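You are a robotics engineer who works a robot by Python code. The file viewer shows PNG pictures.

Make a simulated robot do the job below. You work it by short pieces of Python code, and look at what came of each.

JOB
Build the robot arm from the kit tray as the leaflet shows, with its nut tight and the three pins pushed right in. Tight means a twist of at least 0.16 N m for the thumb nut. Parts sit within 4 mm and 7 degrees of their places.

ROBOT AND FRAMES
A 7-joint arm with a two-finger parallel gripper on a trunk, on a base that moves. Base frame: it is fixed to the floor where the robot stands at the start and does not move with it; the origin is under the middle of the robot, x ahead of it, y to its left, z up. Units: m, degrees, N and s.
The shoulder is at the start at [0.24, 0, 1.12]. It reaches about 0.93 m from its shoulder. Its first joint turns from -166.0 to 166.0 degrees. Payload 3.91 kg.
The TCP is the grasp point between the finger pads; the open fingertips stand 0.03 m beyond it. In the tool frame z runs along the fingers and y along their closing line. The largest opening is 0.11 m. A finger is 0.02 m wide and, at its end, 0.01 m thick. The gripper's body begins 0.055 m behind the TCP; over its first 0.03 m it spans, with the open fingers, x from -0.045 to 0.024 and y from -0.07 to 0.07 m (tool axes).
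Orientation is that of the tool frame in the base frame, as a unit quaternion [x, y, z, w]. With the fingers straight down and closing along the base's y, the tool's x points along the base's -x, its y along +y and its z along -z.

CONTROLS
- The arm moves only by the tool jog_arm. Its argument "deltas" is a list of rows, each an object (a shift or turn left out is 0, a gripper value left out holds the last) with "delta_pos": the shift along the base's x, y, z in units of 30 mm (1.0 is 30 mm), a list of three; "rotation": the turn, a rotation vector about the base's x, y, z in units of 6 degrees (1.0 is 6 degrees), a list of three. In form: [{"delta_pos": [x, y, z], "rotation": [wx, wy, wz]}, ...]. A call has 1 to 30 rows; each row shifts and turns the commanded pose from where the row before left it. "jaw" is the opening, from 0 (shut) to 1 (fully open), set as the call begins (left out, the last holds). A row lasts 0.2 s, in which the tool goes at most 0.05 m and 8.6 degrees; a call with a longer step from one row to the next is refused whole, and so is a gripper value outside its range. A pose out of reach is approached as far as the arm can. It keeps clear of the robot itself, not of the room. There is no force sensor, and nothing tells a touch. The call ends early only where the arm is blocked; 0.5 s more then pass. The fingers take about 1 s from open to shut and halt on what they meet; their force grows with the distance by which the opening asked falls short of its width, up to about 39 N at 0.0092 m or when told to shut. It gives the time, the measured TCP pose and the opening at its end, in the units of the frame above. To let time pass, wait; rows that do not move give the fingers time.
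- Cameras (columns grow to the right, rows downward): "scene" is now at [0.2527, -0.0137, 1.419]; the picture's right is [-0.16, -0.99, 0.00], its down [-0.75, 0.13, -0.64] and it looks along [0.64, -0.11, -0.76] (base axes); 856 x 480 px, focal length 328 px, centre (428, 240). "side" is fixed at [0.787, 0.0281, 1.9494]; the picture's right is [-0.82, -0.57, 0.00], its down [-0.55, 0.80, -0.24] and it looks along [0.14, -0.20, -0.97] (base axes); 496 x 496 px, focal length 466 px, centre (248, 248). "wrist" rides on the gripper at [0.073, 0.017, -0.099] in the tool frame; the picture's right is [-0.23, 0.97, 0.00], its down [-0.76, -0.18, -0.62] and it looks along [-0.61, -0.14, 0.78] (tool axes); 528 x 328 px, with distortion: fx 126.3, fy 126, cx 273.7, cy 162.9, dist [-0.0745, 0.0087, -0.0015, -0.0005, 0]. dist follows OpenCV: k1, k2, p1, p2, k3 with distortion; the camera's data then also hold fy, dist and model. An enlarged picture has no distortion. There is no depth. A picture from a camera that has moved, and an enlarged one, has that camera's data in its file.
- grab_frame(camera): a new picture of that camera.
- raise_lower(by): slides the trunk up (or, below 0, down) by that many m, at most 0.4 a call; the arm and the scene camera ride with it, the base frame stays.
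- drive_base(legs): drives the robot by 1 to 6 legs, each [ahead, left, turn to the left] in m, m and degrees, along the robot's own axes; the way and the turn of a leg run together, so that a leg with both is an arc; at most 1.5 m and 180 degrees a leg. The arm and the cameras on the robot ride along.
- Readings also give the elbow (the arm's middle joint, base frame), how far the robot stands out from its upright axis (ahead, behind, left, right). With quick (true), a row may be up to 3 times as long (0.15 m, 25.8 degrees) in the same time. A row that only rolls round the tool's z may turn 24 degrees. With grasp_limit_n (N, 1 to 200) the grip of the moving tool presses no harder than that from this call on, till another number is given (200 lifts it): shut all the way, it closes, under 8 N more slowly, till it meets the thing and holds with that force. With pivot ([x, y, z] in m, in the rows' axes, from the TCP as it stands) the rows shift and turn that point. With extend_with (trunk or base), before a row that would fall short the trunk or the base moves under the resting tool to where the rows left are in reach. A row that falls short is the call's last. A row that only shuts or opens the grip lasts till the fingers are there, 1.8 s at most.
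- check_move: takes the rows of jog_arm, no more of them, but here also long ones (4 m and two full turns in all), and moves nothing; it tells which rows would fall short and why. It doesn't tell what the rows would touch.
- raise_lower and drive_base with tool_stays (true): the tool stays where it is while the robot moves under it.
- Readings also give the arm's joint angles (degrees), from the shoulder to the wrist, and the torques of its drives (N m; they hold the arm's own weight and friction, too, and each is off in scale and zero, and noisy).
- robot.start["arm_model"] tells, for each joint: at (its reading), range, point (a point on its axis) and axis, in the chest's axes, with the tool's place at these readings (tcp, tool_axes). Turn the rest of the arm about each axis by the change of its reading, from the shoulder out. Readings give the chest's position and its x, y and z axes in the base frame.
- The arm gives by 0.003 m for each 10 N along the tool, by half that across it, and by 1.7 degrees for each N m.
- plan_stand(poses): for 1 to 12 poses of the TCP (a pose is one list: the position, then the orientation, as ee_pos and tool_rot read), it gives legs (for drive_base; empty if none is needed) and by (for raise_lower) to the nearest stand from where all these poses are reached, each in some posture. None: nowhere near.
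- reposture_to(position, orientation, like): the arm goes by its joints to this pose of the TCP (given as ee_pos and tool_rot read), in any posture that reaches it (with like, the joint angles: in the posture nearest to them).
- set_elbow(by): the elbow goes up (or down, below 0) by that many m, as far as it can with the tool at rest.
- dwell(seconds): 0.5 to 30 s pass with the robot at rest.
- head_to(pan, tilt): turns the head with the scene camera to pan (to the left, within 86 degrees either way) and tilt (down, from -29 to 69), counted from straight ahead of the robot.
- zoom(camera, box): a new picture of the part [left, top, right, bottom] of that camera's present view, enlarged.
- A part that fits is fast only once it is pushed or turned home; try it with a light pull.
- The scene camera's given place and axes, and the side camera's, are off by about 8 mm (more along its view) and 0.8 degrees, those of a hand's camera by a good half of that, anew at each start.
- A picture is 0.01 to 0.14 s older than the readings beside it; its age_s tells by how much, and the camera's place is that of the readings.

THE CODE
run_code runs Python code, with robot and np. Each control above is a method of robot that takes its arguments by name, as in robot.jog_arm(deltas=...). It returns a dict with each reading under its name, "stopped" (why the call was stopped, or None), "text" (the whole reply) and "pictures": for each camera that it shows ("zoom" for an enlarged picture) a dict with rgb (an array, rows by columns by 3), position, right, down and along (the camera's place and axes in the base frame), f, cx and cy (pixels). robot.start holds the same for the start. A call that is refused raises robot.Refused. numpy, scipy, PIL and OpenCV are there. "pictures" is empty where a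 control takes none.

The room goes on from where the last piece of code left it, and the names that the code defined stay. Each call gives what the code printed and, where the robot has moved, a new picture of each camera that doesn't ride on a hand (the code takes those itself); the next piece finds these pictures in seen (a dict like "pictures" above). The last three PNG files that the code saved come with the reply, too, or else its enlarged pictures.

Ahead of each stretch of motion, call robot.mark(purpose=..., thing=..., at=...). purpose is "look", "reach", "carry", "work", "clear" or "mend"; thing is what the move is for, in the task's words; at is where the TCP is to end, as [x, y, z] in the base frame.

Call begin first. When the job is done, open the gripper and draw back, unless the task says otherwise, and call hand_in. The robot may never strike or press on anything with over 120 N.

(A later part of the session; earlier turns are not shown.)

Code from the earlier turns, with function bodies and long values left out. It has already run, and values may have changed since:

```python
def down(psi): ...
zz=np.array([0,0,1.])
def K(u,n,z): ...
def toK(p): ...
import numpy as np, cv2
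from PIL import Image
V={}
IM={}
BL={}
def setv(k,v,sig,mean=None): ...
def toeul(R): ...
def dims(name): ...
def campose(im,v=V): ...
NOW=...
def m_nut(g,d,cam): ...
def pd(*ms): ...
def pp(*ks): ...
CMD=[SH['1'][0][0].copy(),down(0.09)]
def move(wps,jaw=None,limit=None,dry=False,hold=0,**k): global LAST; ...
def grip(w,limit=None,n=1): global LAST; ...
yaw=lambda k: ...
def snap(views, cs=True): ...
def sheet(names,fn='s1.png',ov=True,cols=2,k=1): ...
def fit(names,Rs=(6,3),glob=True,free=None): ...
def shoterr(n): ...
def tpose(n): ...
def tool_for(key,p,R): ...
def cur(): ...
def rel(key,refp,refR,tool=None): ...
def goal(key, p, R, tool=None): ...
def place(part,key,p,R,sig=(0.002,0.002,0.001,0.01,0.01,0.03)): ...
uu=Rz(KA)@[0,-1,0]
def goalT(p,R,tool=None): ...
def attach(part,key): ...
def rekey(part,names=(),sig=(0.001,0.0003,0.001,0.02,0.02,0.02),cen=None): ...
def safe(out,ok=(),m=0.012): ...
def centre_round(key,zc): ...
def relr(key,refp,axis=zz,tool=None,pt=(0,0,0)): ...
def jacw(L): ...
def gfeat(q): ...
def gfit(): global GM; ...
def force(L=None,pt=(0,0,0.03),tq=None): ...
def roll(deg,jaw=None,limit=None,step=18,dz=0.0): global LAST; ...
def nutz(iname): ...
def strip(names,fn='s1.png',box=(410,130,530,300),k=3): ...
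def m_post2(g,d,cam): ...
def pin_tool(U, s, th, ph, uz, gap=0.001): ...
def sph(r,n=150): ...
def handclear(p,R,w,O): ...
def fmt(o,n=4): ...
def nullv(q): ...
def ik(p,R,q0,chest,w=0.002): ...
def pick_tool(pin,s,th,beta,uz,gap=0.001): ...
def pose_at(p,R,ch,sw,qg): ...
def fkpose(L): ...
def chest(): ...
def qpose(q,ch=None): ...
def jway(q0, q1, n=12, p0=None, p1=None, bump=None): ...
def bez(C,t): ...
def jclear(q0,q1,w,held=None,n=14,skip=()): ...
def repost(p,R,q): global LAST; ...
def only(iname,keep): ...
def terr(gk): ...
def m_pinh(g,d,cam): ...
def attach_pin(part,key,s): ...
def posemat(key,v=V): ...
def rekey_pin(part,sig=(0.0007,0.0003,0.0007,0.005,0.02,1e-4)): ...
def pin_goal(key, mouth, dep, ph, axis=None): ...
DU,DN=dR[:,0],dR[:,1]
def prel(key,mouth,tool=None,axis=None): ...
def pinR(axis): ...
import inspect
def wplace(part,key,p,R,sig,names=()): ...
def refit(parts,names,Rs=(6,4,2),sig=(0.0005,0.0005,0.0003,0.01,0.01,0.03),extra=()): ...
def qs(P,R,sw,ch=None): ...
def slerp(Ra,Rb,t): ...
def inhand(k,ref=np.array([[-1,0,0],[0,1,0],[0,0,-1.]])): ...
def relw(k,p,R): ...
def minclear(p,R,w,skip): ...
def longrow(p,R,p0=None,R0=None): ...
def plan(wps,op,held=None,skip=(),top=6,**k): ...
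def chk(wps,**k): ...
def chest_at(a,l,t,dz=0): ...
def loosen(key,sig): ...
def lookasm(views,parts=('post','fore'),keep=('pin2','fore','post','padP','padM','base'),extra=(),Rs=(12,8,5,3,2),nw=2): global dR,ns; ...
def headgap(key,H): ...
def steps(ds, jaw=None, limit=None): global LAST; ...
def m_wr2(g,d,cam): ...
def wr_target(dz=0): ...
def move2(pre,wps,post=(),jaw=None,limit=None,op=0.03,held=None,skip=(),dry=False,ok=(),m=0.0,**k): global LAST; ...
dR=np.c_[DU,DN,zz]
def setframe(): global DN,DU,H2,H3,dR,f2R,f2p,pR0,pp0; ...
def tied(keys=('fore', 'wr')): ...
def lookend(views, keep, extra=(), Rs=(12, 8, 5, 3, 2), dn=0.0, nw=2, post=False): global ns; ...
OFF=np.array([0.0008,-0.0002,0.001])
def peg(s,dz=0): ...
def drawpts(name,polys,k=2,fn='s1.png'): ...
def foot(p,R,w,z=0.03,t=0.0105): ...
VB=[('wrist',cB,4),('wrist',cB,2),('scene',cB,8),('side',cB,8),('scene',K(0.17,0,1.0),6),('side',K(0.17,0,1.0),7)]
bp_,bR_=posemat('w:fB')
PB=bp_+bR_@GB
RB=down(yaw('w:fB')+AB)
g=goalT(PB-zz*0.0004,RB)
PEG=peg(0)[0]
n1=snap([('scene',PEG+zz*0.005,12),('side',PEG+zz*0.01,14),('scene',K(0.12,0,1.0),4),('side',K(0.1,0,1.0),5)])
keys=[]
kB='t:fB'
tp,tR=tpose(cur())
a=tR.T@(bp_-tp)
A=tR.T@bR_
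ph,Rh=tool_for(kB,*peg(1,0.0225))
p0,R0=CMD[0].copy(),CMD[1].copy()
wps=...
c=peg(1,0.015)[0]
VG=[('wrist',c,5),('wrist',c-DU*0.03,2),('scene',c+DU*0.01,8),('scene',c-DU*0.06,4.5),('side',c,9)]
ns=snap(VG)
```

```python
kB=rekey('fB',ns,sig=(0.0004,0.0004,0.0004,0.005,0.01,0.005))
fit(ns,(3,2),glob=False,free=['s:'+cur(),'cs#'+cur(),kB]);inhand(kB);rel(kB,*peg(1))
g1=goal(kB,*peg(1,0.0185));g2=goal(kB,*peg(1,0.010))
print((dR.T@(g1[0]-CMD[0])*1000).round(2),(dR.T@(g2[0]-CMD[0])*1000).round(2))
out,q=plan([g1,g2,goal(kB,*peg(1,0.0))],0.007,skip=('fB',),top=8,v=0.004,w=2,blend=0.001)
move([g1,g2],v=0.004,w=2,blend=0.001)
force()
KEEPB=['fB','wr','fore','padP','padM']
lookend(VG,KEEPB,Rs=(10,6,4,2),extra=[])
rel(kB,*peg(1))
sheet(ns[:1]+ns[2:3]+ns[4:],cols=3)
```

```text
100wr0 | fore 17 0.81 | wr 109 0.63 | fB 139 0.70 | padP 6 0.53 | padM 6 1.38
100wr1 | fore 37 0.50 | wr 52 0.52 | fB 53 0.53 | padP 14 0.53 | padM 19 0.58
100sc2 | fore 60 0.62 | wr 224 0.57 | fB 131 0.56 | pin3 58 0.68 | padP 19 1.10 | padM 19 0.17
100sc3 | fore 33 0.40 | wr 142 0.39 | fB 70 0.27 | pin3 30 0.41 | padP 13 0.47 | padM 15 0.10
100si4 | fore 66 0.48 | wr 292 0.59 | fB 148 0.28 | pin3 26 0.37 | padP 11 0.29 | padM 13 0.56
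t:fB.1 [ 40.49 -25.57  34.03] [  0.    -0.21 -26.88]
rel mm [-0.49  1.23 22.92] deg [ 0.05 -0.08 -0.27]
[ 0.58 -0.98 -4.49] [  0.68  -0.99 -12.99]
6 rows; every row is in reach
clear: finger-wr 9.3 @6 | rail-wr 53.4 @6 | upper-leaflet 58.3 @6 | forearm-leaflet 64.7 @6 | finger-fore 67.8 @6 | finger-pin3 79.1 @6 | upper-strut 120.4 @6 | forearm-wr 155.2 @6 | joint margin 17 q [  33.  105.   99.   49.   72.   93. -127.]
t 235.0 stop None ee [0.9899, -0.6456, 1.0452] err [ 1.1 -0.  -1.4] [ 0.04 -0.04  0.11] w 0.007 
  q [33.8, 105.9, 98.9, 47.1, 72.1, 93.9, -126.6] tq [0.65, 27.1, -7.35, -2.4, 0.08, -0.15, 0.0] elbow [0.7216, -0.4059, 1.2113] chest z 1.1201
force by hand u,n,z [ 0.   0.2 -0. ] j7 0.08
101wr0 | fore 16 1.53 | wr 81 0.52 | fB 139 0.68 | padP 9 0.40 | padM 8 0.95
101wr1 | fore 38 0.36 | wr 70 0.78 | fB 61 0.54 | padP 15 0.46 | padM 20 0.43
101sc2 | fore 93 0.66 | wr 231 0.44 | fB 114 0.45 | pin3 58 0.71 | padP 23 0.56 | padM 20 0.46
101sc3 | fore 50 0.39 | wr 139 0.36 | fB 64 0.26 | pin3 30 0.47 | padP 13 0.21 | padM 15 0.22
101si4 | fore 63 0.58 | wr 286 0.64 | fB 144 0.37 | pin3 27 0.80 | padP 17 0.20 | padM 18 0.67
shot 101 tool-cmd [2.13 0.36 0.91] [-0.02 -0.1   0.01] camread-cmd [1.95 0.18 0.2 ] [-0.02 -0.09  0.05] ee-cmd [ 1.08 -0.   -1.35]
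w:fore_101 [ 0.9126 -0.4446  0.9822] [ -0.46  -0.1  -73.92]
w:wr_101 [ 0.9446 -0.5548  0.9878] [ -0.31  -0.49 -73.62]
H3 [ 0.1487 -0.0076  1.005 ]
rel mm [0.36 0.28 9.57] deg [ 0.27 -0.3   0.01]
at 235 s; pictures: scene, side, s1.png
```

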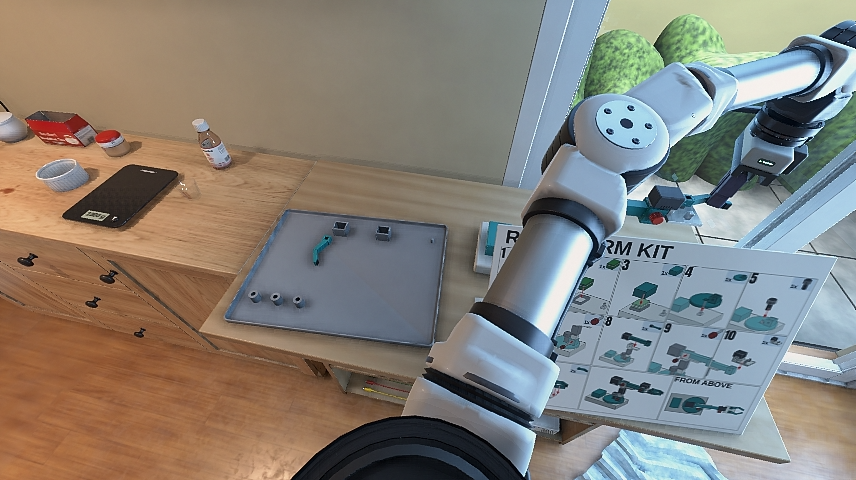

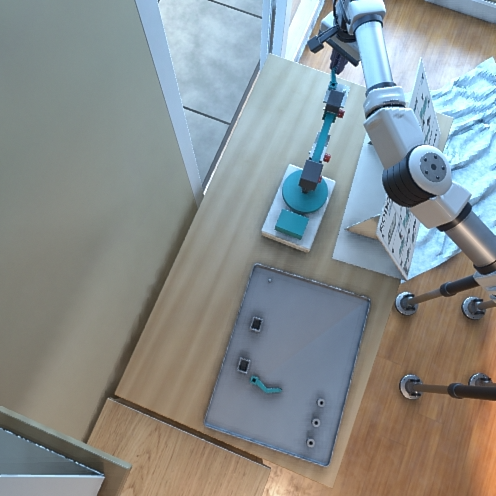

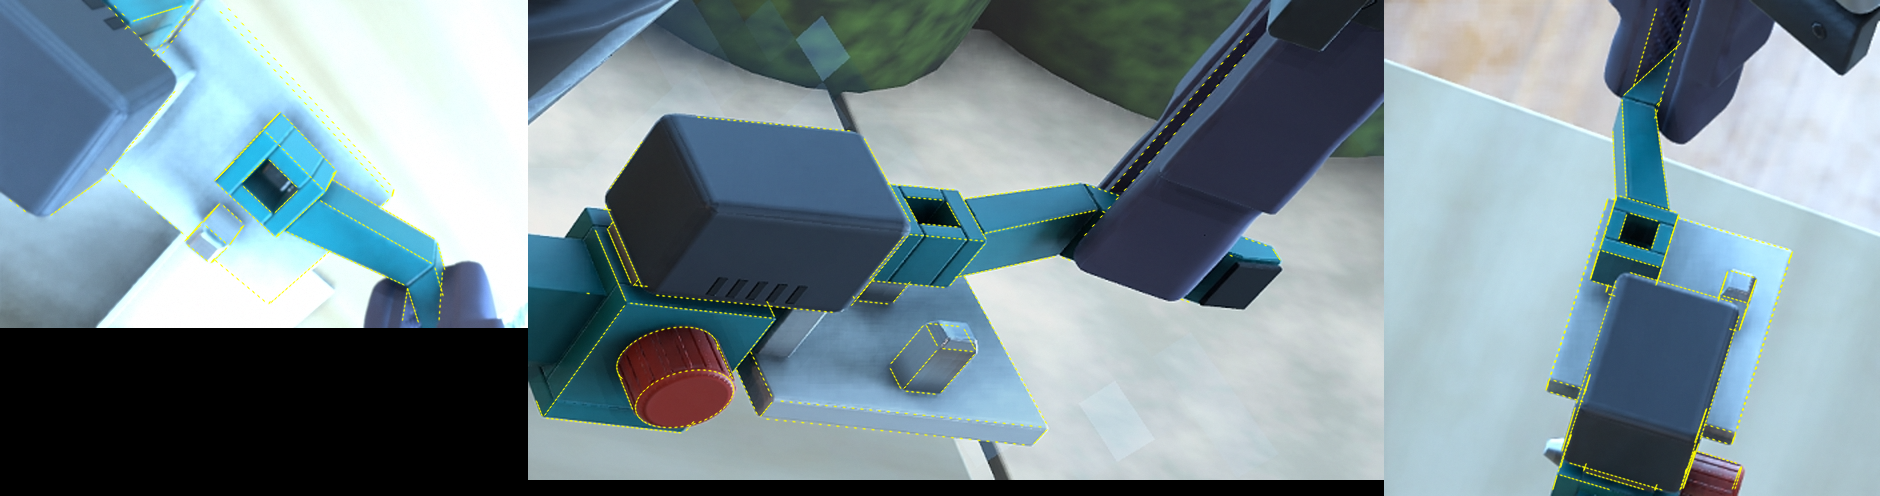

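```python
steps([dR@np.array(d)*0.001 for d in([-0.2,-0.2,-2.5],[0,0,-4],[0,0,-2.6],[0,0,-1.0])])
force()
lookend(VG,KEEPB,Rs=(10,6,4,2),extra=[])
rel(kB,*peg(1))
sheet(ns[:1]+ns[2:3]+ns[4:],cols=3,ov=False)
pd('nut');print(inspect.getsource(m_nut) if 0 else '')
print([k for k in IM if 'si' in k and 'nut' in IM[k]['parts'] and BL.get((k,'nut')) is not None])
```

```text
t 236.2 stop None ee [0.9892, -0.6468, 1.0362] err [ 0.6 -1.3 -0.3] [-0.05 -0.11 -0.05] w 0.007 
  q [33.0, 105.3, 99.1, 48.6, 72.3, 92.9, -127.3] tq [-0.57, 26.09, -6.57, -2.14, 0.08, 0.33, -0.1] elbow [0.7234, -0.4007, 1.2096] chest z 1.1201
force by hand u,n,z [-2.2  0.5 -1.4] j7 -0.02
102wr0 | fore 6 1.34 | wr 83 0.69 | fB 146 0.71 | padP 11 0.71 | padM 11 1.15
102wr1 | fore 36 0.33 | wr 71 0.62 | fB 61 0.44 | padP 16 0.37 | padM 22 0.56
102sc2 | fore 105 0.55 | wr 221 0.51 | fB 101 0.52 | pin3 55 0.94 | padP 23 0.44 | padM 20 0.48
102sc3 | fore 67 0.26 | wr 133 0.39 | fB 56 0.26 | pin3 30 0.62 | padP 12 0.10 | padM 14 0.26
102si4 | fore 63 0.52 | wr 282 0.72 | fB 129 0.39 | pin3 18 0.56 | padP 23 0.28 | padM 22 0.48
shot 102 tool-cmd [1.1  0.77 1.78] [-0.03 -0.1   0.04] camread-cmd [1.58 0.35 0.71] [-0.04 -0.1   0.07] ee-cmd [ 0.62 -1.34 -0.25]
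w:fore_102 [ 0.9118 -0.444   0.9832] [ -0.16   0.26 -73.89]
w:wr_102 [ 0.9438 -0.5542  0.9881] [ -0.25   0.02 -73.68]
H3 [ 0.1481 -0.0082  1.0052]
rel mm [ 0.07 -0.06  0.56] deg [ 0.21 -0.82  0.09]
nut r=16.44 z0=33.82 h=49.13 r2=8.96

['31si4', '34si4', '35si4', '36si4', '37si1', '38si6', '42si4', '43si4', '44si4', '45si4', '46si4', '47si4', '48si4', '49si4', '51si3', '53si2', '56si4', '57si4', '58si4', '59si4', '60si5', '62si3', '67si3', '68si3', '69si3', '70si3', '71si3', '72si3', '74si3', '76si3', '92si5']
at 236 s; pictures: scene, side, s1.png
```

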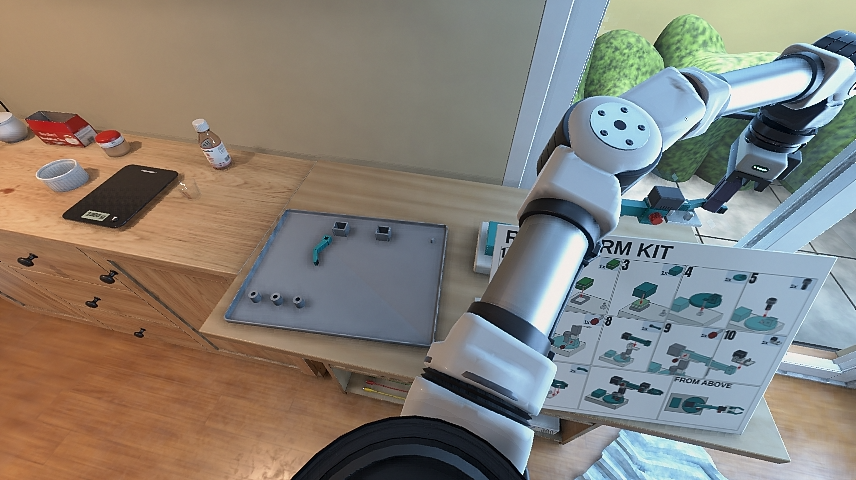

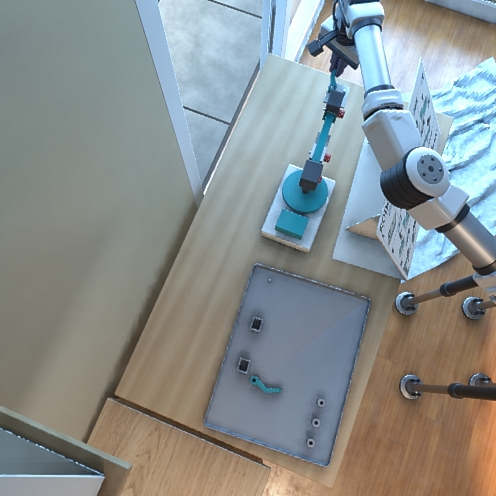

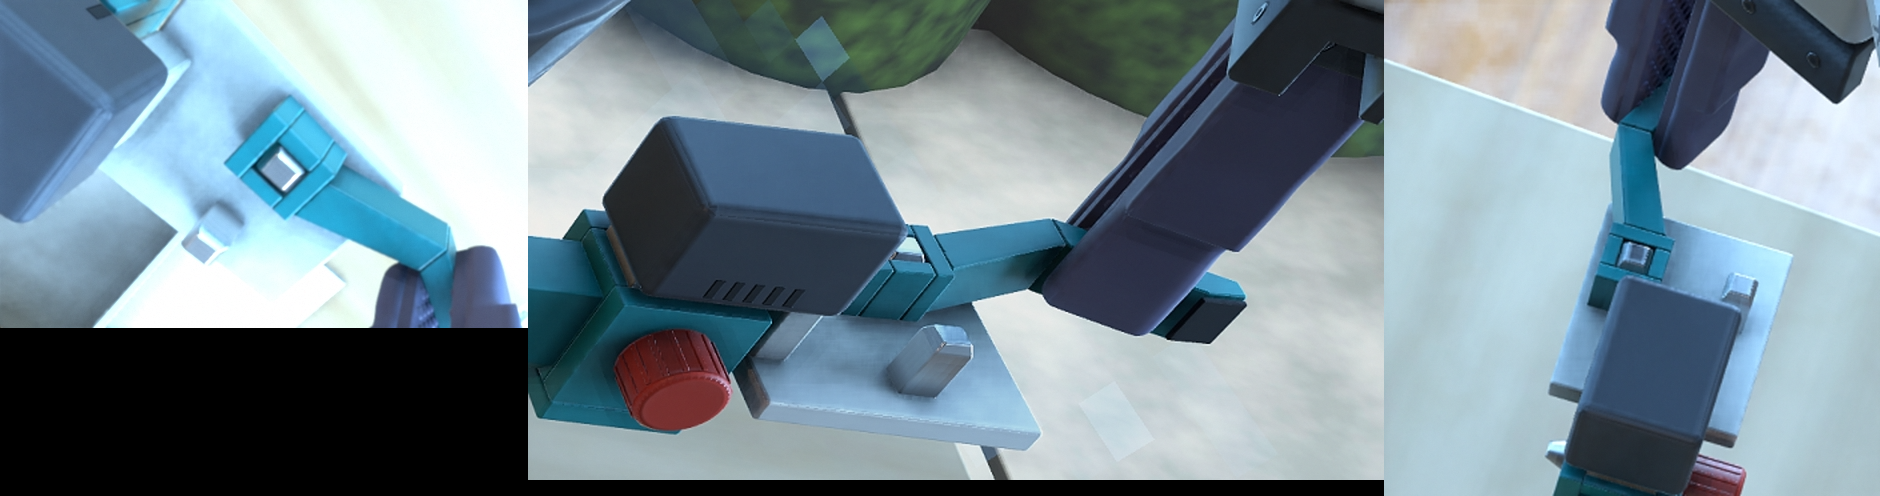

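```python
tp,tR=tpose(cur());a,A=posemat(kB)
robot.mark(purpose='clear',thing='kit finger (back)',at=[float(x) for x in CMD[0]+zz*0.05])
grip(0.019)
place('fB','w:fB2',tp+tR@a,tR@A,(0.001,0.001,0.001,0.02,0.03,0.05))
lookend(VG,KEEPB,Rs=(10,6,4,2),extra=['w:fB2'])
relw('w:fB2',*peg(1));force()
sheet(ns[:1]+ns[2:3]+ns[4:],cols=3,ov=False)
from scipy.ndimage import map_coordinates
def unwrap(name,cen):
    im=IM[name];cp,cR=campose(im);t=np.radians(np.arange(30,175,0.25));zs=np.linspace(0.036,0.046,40)
    X=cen+np.stack([0.0164*np.cos(t)[None]+0*zs[:,None],0.0164*np.sin(t)[None]+0*zs[:,None],zs[::-1,None]+0*t[None]],-1)
    Y=(X-cp)@cR;u=Y[...,0]/Y[...,2]*im['f']+im['cx'];v=Y[...,1]/Y[...,2]*im['f']+im['cy']
    g=im['rgb'].mean(2);return map_coordinates(g,[v-0.5,u-0.5],order=1)
cen=V['w:nut2'][:3];rows=[]
names=['38si6','42si4','43si4','44si4','45si4','47si4','48si4','49si4','51si3','53si2']
for n_ in names:
    w=unwrap(n_,cen);w=np.clip((w-w.mean())/ (w.std()+1)*50+128,0,255);rows+=[w,np.zeros((4,w.shape[1]))]
Image.fromarray(cv2.resize(np.vstack(rows).astype(np.uint8),None,fx=2.5,fy=2,interpolation=cv2.INTER_CUBIC)).save('s2.png')
```

```text
t 237.1 stop None ee [0.9891, -0.6458, 1.0359] err [ 0.5 -0.3 -0.6] [ 0.04 -0.04  0.11] w 0.0188 
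  q [33.0, 105.3, 99.1, 48.6, 72.4, 92.9, -127.3] tq [0.64, 26.4, -7.51, -2.05, -0.07, -0.29, -0.08] elbow [0.7234, -0.4007, 1.2096] chest z 1.1201
103wr0 | fore 9 0.61 | wr 75 0.63 | fB 139 0.46 | padP 3 0.95 | padM 14 0.64
103wr1 | fore 39 0.30 | wr 75 0.53 | fB 77 0.43 | padP 15 0.54 | padM 23 0.54
103sc2 | fore 109 0.58 | wr 217 0.50 | fB 104 0.39 | pin3 57 0.89 | padP 25 1.16 | padM 20 0.18
103sc3 | fore 68 0.23 | wr 134 0.46 | fB 58 0.27 | pin3 30 0.52 | padP 13 0.47 | padM 14 0.07
103si4 | fore 68 0.54 | wr 286 0.64 | fB 151 0.56 | pin3 19 0.25 | padP 43 0.29 | padM 22 0.75
shot 103 tool-cmd [1.03 1.42 1.54] [ 0.07 -0.1   0.06] camread-cmd [1.68 0.86 0.38] [ 0.03 -0.09  0.09] ee-cmd [ 0.52 -0.34 -0.55]
w:fore_103 [ 0.9121 -0.4444  0.9828] [ -0.16  -0.02 -73.98]
w:wr_103 [ 0.9439 -0.5546  0.9883] [ -0.15  -0.38 -73.9 ]
H3 [ 0.1483 -0.0083  1.0055]
rel mm [-0.08 -0.07  1.64] deg [0.21 3.73 0.15]
force by hand u,n,z [ 0.6 -0.3 -1. ] j7 0.00
at 237 s; pictures: scene, side, s1.png, s2.png
```

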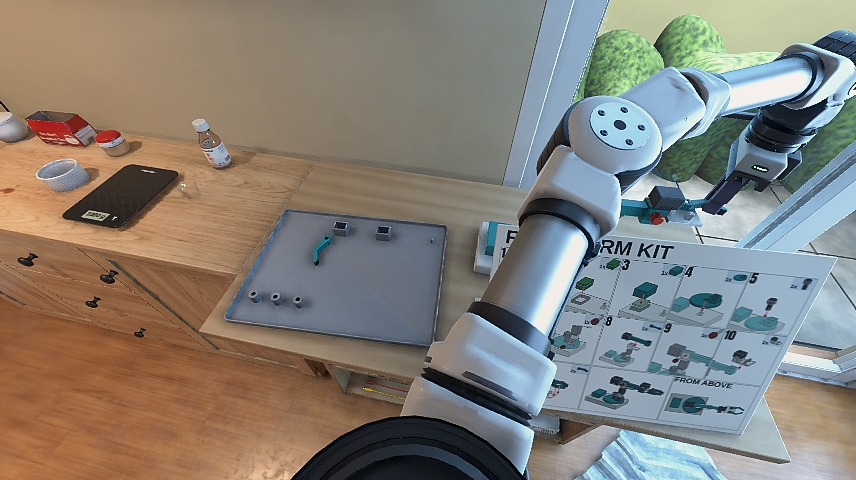

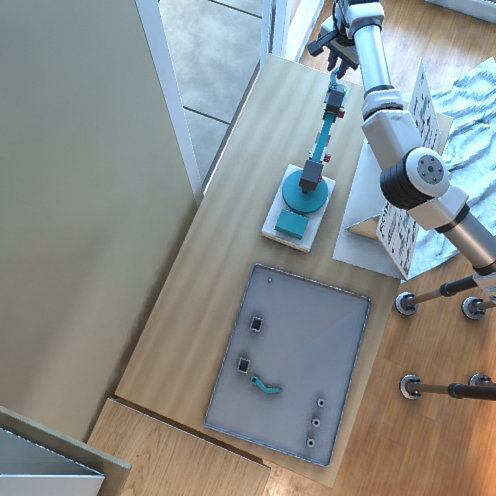

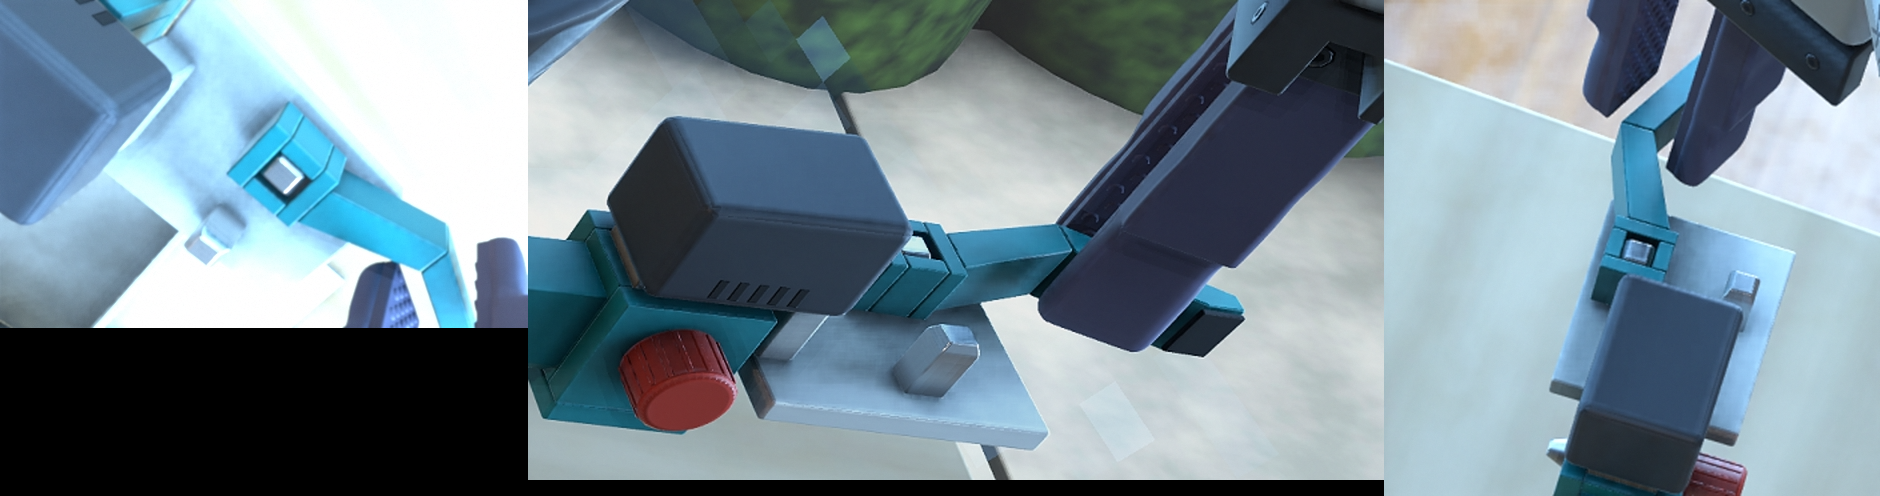

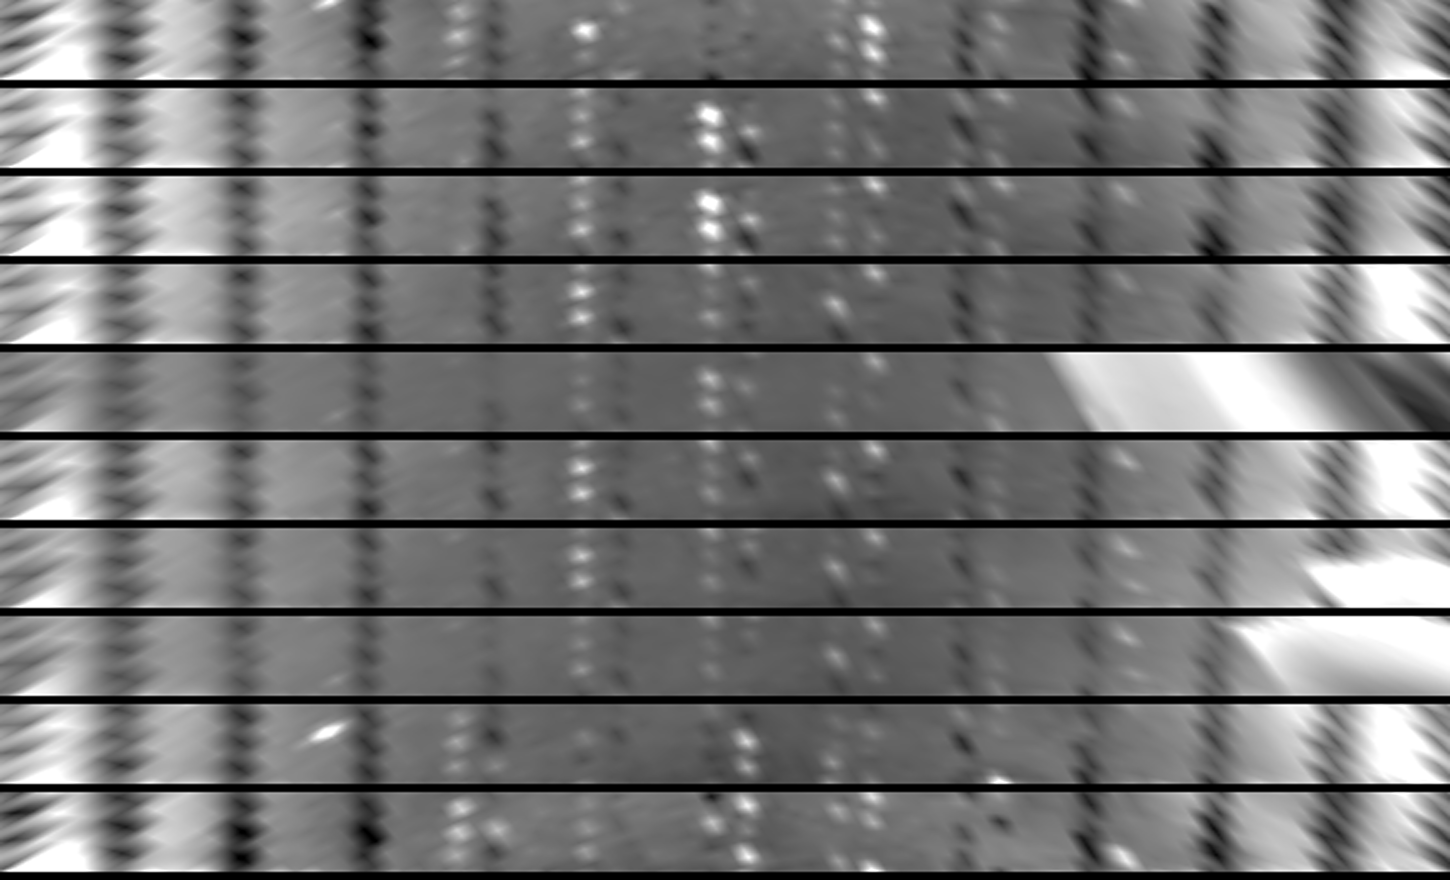

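```python
import inspect
def sg(f):
    s=inspect.signature(f)
    out=[]
    for p in s.parameters.values():
        d='' if p.default is inspect._empty else '='+repr(p.default)[:30]
        out.append(('**' if p.kind==p.VAR_KEYWORD else '')+p.name+d)
    return '('+', '.join(out)+')'
for n in ['move','plan','move2','steps','grip','safe','minclear','down','goal','goalT','tool_for','force','snap','only','fit','shoterr','tpose','rekey','inhand','rel','relw','place','wplace','lookend','peg','setv','posemat','now','cur','pp','slerp']:
    f=globals().get(n)
    print(n, sg(f))
import dis
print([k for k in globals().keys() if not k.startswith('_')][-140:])
```

```text
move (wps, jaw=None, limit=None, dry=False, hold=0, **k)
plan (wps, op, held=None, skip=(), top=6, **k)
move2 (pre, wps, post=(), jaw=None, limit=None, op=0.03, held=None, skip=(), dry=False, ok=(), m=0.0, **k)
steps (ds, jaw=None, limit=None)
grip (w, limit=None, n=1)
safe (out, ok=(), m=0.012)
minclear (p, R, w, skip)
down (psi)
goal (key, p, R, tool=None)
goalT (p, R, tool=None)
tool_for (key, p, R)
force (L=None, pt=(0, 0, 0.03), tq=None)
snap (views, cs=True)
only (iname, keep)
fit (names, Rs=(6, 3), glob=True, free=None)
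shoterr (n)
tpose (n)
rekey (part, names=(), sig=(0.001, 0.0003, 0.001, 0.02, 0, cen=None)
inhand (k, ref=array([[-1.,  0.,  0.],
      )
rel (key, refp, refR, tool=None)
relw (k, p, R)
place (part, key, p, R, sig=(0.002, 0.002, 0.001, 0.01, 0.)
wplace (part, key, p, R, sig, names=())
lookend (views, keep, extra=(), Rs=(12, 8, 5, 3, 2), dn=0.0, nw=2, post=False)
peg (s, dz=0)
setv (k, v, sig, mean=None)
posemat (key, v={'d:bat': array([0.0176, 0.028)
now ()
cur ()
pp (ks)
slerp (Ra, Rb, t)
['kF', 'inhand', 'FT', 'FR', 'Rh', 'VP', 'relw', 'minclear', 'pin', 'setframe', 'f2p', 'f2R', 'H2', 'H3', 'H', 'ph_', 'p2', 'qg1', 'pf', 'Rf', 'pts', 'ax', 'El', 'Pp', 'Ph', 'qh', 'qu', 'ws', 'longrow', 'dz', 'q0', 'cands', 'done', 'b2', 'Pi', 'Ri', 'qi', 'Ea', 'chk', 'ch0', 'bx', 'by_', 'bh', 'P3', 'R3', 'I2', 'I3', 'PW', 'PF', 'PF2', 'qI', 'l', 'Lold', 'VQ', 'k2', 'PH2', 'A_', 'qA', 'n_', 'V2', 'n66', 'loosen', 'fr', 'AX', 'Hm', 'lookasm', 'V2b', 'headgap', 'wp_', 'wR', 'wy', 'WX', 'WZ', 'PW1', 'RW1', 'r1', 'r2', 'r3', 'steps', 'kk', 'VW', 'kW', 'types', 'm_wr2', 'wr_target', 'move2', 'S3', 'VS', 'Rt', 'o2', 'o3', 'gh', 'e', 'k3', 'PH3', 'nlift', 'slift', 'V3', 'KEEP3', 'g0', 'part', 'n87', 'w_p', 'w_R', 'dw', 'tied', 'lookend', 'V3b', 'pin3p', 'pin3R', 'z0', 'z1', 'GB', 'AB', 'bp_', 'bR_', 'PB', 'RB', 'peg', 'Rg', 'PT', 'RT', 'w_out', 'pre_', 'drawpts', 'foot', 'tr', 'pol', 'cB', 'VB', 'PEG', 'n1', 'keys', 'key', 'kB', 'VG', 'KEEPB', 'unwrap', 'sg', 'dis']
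at 237 s; pictures: none, as the robot has not moved
```

```python
np.set_printoptions(precision=4,suppress=True,linewidth=160)
for n in ['GB','AB','PB','RB','PT','RT','Rg','w_out','pre_','cB','PEG','keys','DU','DN','H1','H2','H3']:
    print(n, str(globals()[n])[:400])
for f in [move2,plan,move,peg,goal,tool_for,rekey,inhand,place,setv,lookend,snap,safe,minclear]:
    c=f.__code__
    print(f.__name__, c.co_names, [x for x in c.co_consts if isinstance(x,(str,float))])
print(posemat('w:fA'), posemat('w:fB2'), peg(-1), peg(1))
```

```text
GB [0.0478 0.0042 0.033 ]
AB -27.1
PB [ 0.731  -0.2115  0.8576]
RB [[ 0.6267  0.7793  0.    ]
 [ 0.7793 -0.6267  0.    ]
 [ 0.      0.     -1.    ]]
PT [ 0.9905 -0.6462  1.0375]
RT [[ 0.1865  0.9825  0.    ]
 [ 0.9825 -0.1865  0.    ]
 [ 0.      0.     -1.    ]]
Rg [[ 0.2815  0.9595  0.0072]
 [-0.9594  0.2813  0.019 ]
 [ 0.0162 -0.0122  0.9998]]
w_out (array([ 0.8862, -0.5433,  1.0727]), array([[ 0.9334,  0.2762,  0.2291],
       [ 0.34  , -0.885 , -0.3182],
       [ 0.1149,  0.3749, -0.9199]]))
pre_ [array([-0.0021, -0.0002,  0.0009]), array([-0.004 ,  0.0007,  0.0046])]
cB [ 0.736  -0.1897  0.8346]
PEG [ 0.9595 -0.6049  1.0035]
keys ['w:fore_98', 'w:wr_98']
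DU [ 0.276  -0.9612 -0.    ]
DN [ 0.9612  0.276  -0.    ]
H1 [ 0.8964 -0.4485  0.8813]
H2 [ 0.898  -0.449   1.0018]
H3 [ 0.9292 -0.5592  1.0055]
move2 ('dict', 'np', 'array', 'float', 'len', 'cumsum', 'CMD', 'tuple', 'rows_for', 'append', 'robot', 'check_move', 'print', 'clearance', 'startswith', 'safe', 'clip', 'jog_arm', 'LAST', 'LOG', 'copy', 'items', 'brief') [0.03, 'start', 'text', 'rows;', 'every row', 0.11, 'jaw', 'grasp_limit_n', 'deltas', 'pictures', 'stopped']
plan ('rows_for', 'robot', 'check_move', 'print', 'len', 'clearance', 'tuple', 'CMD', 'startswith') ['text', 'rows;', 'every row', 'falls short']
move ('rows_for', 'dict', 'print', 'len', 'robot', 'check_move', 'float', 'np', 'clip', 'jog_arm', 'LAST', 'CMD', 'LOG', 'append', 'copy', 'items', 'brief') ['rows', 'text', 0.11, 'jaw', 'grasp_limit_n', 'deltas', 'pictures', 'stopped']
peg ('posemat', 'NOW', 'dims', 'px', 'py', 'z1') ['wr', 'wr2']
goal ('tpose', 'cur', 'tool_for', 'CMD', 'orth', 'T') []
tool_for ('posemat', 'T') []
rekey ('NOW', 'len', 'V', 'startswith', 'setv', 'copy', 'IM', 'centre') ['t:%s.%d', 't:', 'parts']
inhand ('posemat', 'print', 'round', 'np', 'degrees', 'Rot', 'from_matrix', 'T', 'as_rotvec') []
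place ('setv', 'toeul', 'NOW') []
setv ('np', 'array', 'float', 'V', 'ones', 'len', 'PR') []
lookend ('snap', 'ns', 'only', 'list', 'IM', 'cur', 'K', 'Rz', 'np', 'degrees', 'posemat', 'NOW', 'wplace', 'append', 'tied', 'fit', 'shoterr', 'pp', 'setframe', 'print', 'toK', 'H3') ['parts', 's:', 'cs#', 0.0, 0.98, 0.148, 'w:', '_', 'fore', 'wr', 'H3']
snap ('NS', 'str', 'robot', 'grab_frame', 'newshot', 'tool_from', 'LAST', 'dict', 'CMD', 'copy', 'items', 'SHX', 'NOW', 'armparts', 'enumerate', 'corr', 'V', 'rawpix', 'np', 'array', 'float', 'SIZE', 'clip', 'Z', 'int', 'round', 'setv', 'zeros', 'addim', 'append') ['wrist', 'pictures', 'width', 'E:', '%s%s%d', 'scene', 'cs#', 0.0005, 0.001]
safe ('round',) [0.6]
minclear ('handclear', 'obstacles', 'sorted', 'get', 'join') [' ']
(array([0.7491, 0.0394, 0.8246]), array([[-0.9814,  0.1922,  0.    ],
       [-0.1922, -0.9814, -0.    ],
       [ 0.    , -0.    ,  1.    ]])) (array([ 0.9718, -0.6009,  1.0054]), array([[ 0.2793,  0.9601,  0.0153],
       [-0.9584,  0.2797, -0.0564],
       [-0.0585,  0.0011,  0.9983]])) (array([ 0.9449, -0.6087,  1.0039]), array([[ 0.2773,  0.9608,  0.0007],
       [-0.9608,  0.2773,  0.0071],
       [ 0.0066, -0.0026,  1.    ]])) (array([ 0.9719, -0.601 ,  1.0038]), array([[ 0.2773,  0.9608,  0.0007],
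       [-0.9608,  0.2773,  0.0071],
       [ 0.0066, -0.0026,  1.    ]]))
at 237 s; pictures: none, as the robot has not moved
```

```python
pA,RA=posemat('w:fA')
cA=pA+RA@np.array([0.03,-0.005,0.008])
ns=snap([('scene',cA,7),('side',cA,7),('scene',peg(0)[0],5),('side',peg(0)[0]+0.02*DU,6)])
print(ns)
sheet(ns,ov=True,k=1)
sheet(ns,fn='s2.png',ov=False,k=1)
print(dims('fA') if 'd:fA' in V else [k for k in V if k.startswith('d:')])
```

```text
['104sc0', '104si1', '104sc2', '104si3']
{'a': np.float64(0.008174918892273973), 'i': np.float64(0.0042942623701663594), 'h': np.float64(0.013476911560888115), 'y0': np.float64(0.005654546224906543), 'xe': np.float64(0.0361548429459134), 'ye': np.float64(0.014640626113847997), 'yi': np.float64(0.00591721317718545), 'xt': np.float64(0.06773235545535795), 'yt': np.float64(-0.0012706083541218875), 'yp': np.float64(-0.005774170540683651), 'xp': np.float64(0.059215608316952224), 'z0': np.float64(-0.00010183853475861618), 'z1': np.float64(0.013248259649476214)}
at 237 s; pictures: s1.png, s2.png
```

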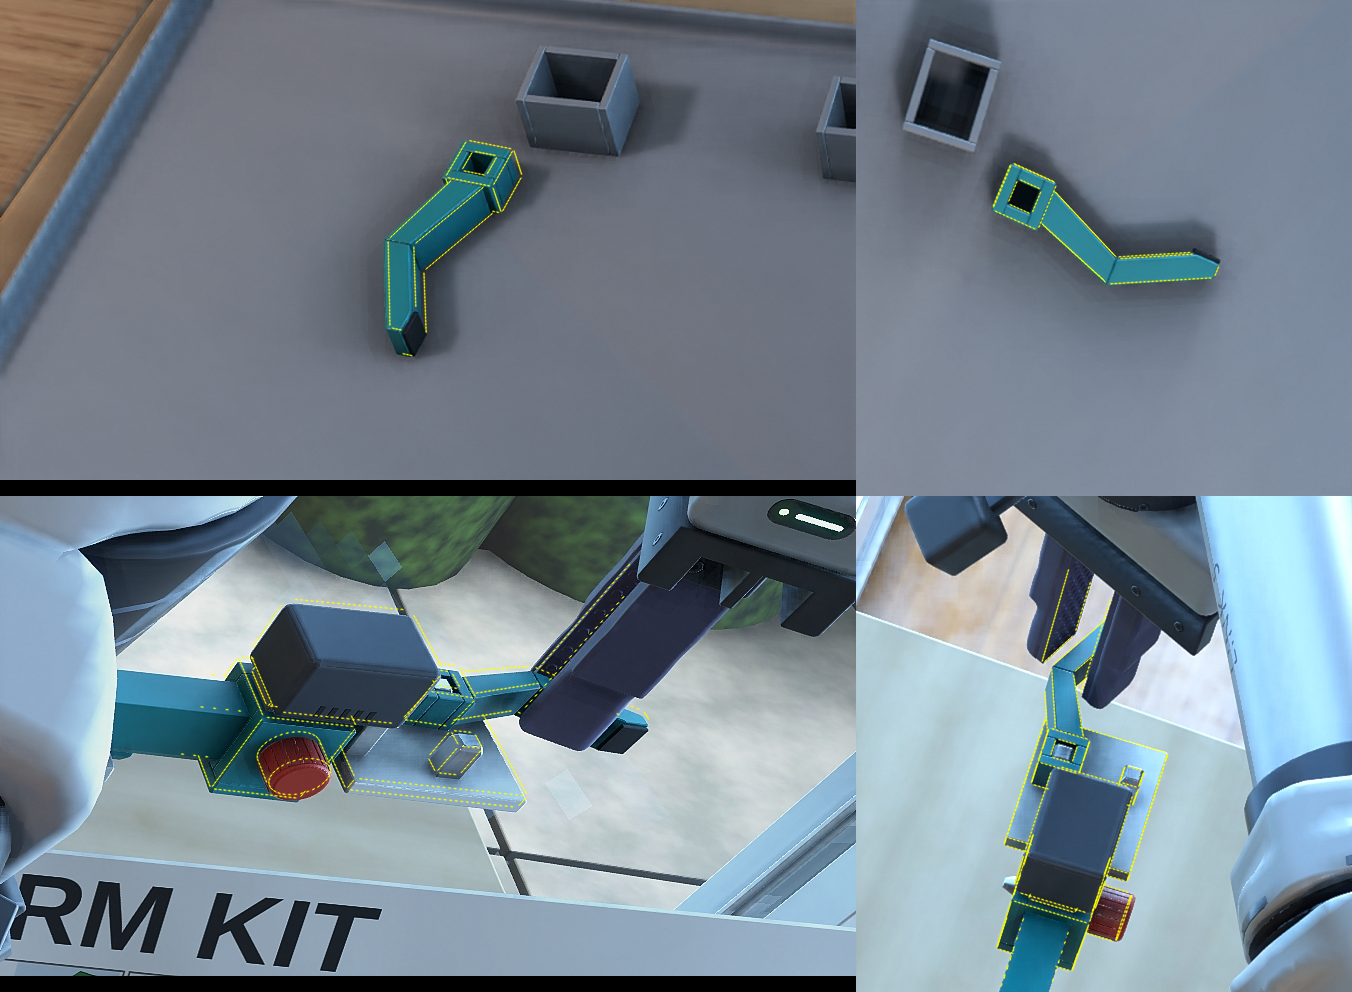

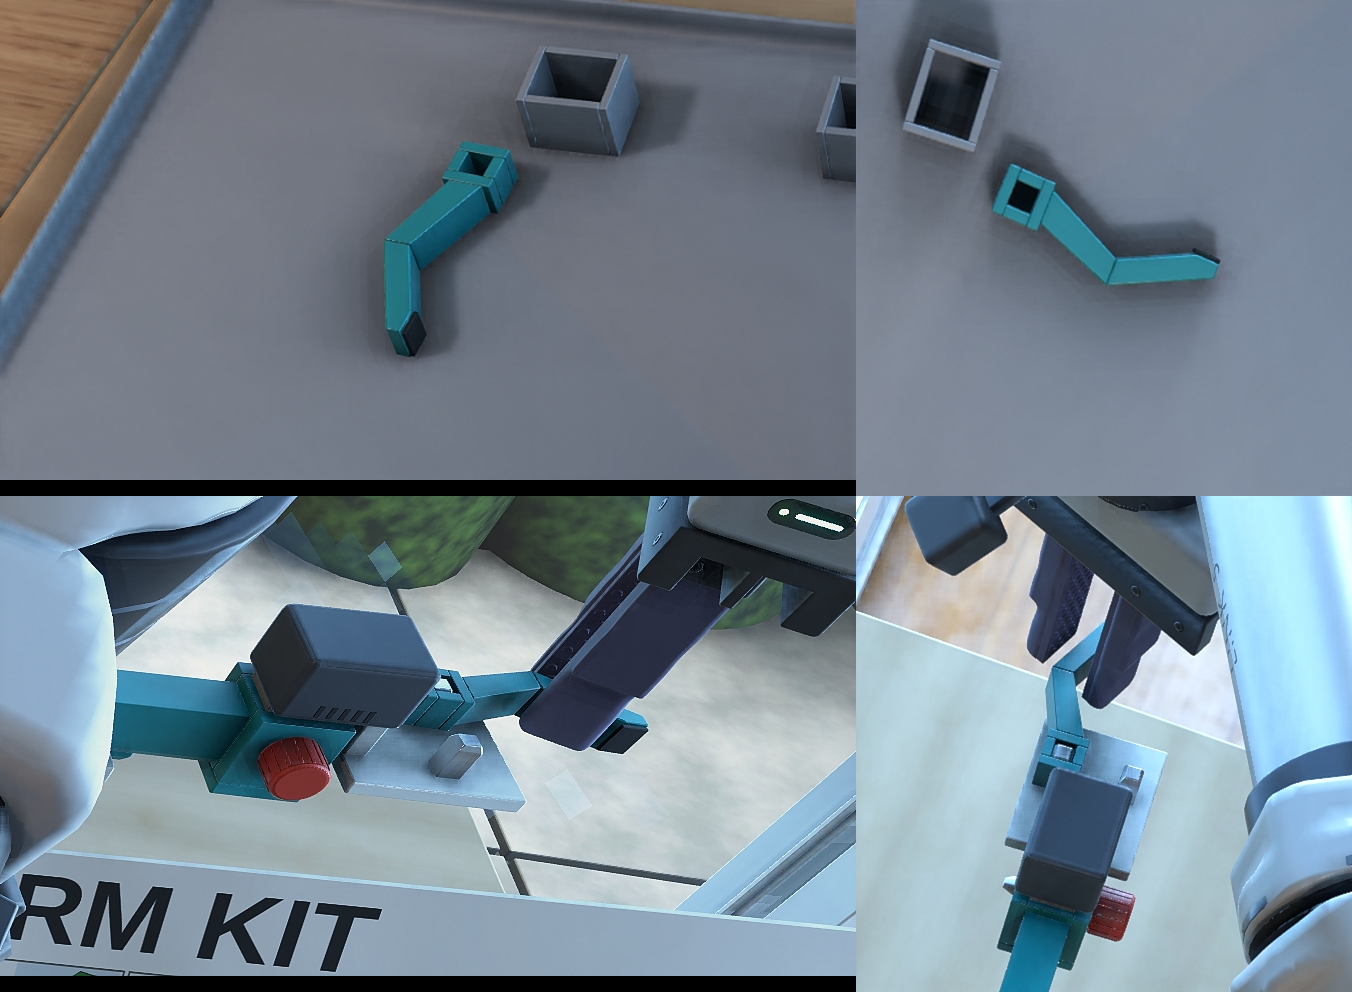

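```python
GA=np.array([0.0225,-0.0055,0.033]); AA=-20.2
pA,RA=posemat('w:fA')
PA=pA+RA@GA; RAg=down(yaw('w:fA')+AA)
print(yaw('w:fA'),PA,toK(PA))
print('grasp clear', minclear(PA,RAg,0.02,('fA',)))
pg,Rg_=peg(-1)
PTa=pg+Rg_@GA; RTa=down(np.degrees(np.arctan2(Rg_[1,0],Rg_[0,0]))+AA)
print('place',PTa,toK(PTa),minclear(PTa,RTa,0.018,('fA',)))
p0,R0=CMD
up=p0+np.array([0,0,0.06])
wps=[(up,R0),(K(-0.11,0.005,1.097),slerp(R0,RAg,0.35)),(K(-0.30,-0.045,1.02),slerp(R0,RAg,0.75)),(PA+np.array([0,0,0.06]),RAg),(PA+np.array([0,0,0.007]),RAg)]
out=plan(wps,0.02,skip=('fB','fA'),top=8)
print(out)
```

```text
-168.91791273924656 [0.7259 0.0405 0.8576] [-0.4815 -0.0731  0.8576]
grasp clear finger-tray 3.0 finger-table 8.1
place [ 0.9459 -0.6316  1.037 ] [ 0.2227 -0.008   1.037 ] finger-wr 3.0 finger-fB 9.6 finger-fore 46.7
25 rows; every row is in reach
clear: finger-wr 6.5 @0 | finger-tray 10.0 @25 | finger-table 15.1 @25 | finger-fore 41.7 @8.5 | finger-post 51.1 @7.5 | rail-wr 52.7 @0 | finger-pin3 53.8 @5 | finger-pin2 57.3 @8 | joint margin 13 q [-63.  84.  92.  95.  96.  88.  11.]
([(('finger', 'wr'), (np.float64(0.006515704740338426), 0)), (('finger', 'tray'), (np.float64(0.010009852324266544), 25)), (('finger', 'table'), (np.float64(0.015109852324266537), 25)), (('finger', 'fore'), (np.float64(0.041691400478977104), np.float64(8.5))), (('finger', 'post'), (np.float64(0.05112756223382381), np.float64(7.5))), (('rail', 'wr'), (np.float64(0.05267099280189802), 0)), (('finger', 'pin3'), (np.float64(0.05383939585063403), 5)), (('finger', 'pin2'), (np.float64(0.05730055633728552), 8)), (('upper', 'leaflet'), (np.float64(0.05863733218794281), 0)), (('forearm', 'leaflet'), (np.float64(0.06511994663000852), 0)), (('upper', 'strut'), (np.float64(0.12075571869916733), 0)), (('forearm',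 'wr'), (np.float64(0.15451922287382383), 0)), (('forearm', 'fore'), (np.float64(0.1627967067469988), 0)), (('forearm', 'post'), (np.float64(0.16760935306005564), 0)), (('forearm', 'pin2'), (np.float64(0.16940548160782185), 0))], array([-63.4084,  84.4205,  92.2712,  94.539 ,  95.7444,  88.1928,  11.0134]))
at 237 s; pictures: scene, side
```

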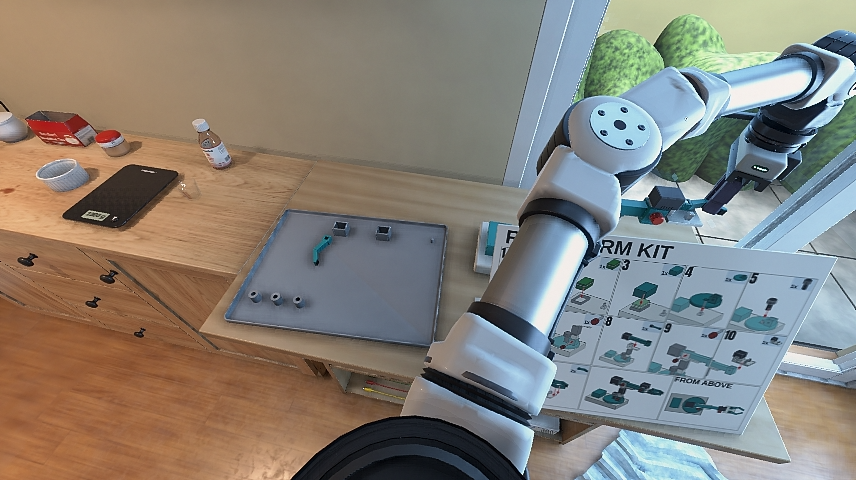

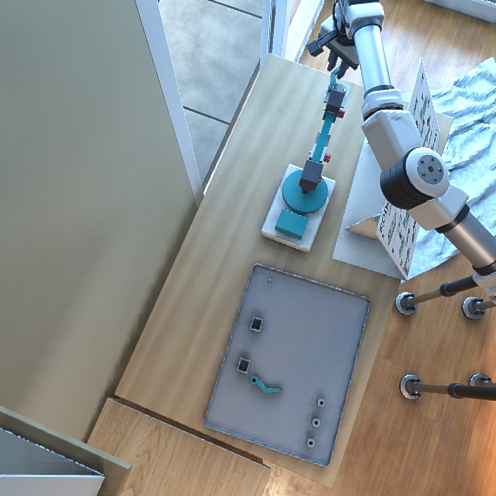

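```python
robot.mark(purpose='reach',thing='front finger of the kit',at=[float(x) for x in PA])
wps=[(up,R0),(K(-0.11,0.005,1.097),slerp(R0,RAg,0.35)),(K(-0.30,-0.045,1.02),slerp(R0,RAg,0.75)),(PA+np.array([0,0,0.06])-OFF,RAg),(PA+np.array([0,0,0.009])-OFF,RAg)]
pre=[np.array([0,0,0.008]),np.array([0,0,0.016])]
r=move2(pre,wps,op=0.02,skip=('fB','fA'),m=0.005,dry=True)
r=move2(pre,wps,op=0.02,skip=('fB','fA'),m=0.005)
cA=pA+RA@np.array([0.025,-0.005,0.010])
VA=[('wrist',cA,4),('wrist',cA,2),('scene',cA,8),('side',cA,8),('scene',peg(0)[0]+0.025*DU,7),('side',peg(0)[0]+0.025*DU,8)]
ns=snap(VA); print(ns)
sheet(ns,ov=True,k=1)
```

```text
26 rows; every row is in reach
clear: finger-wr 6.5 @0 | finger-tray 11.0 @26 | finger-table 16.1 @26 | finger-fore 41.7 @9.5 | finger-post 51.1 @9 | rail-wr 52.7 @0 | finger-pin3 54.4 @6.5 | finger-pin2 57.3 @9 | joint margin 13 q [-64.  84.  92.  95.  96.  88.  11.]
26 rows; every row is in reach
clear: finger-wr 6.5 @0 | finger-tray 11.0 @26 | finger-table 16.1 @26 | finger-fore 41.7 @9.5 | finger-post 51.1 @9 | rail-wr 52.7 @0 | finger-pin3 54.4 @6.5 | finger-pin2 57.3 @9 | joint margin 13 q [-64.  84.  92.  95.  96.  88.  11.]
t 242.7 stop None ee [0.723, 0.0405, 0.864] err [-2.1 -0.2 -1.6] [ 0.01  0.11 -0.29] w 0.0188 
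  q [-63.5, 87.7, 94.0, 94.9, 92.6, 86.3, 11.0] tq [0.73, 20.98, -10.44, -0.2, 0.02, -0.17, -0.12] elbow [0.3644, -0.0077, 1.0948] chest z 1.1115
['105wr0', '105wr1', '105sc2', '105si3', '105sc4', '105si5']
at 243 s; pictures: scene, side, s1.png
```

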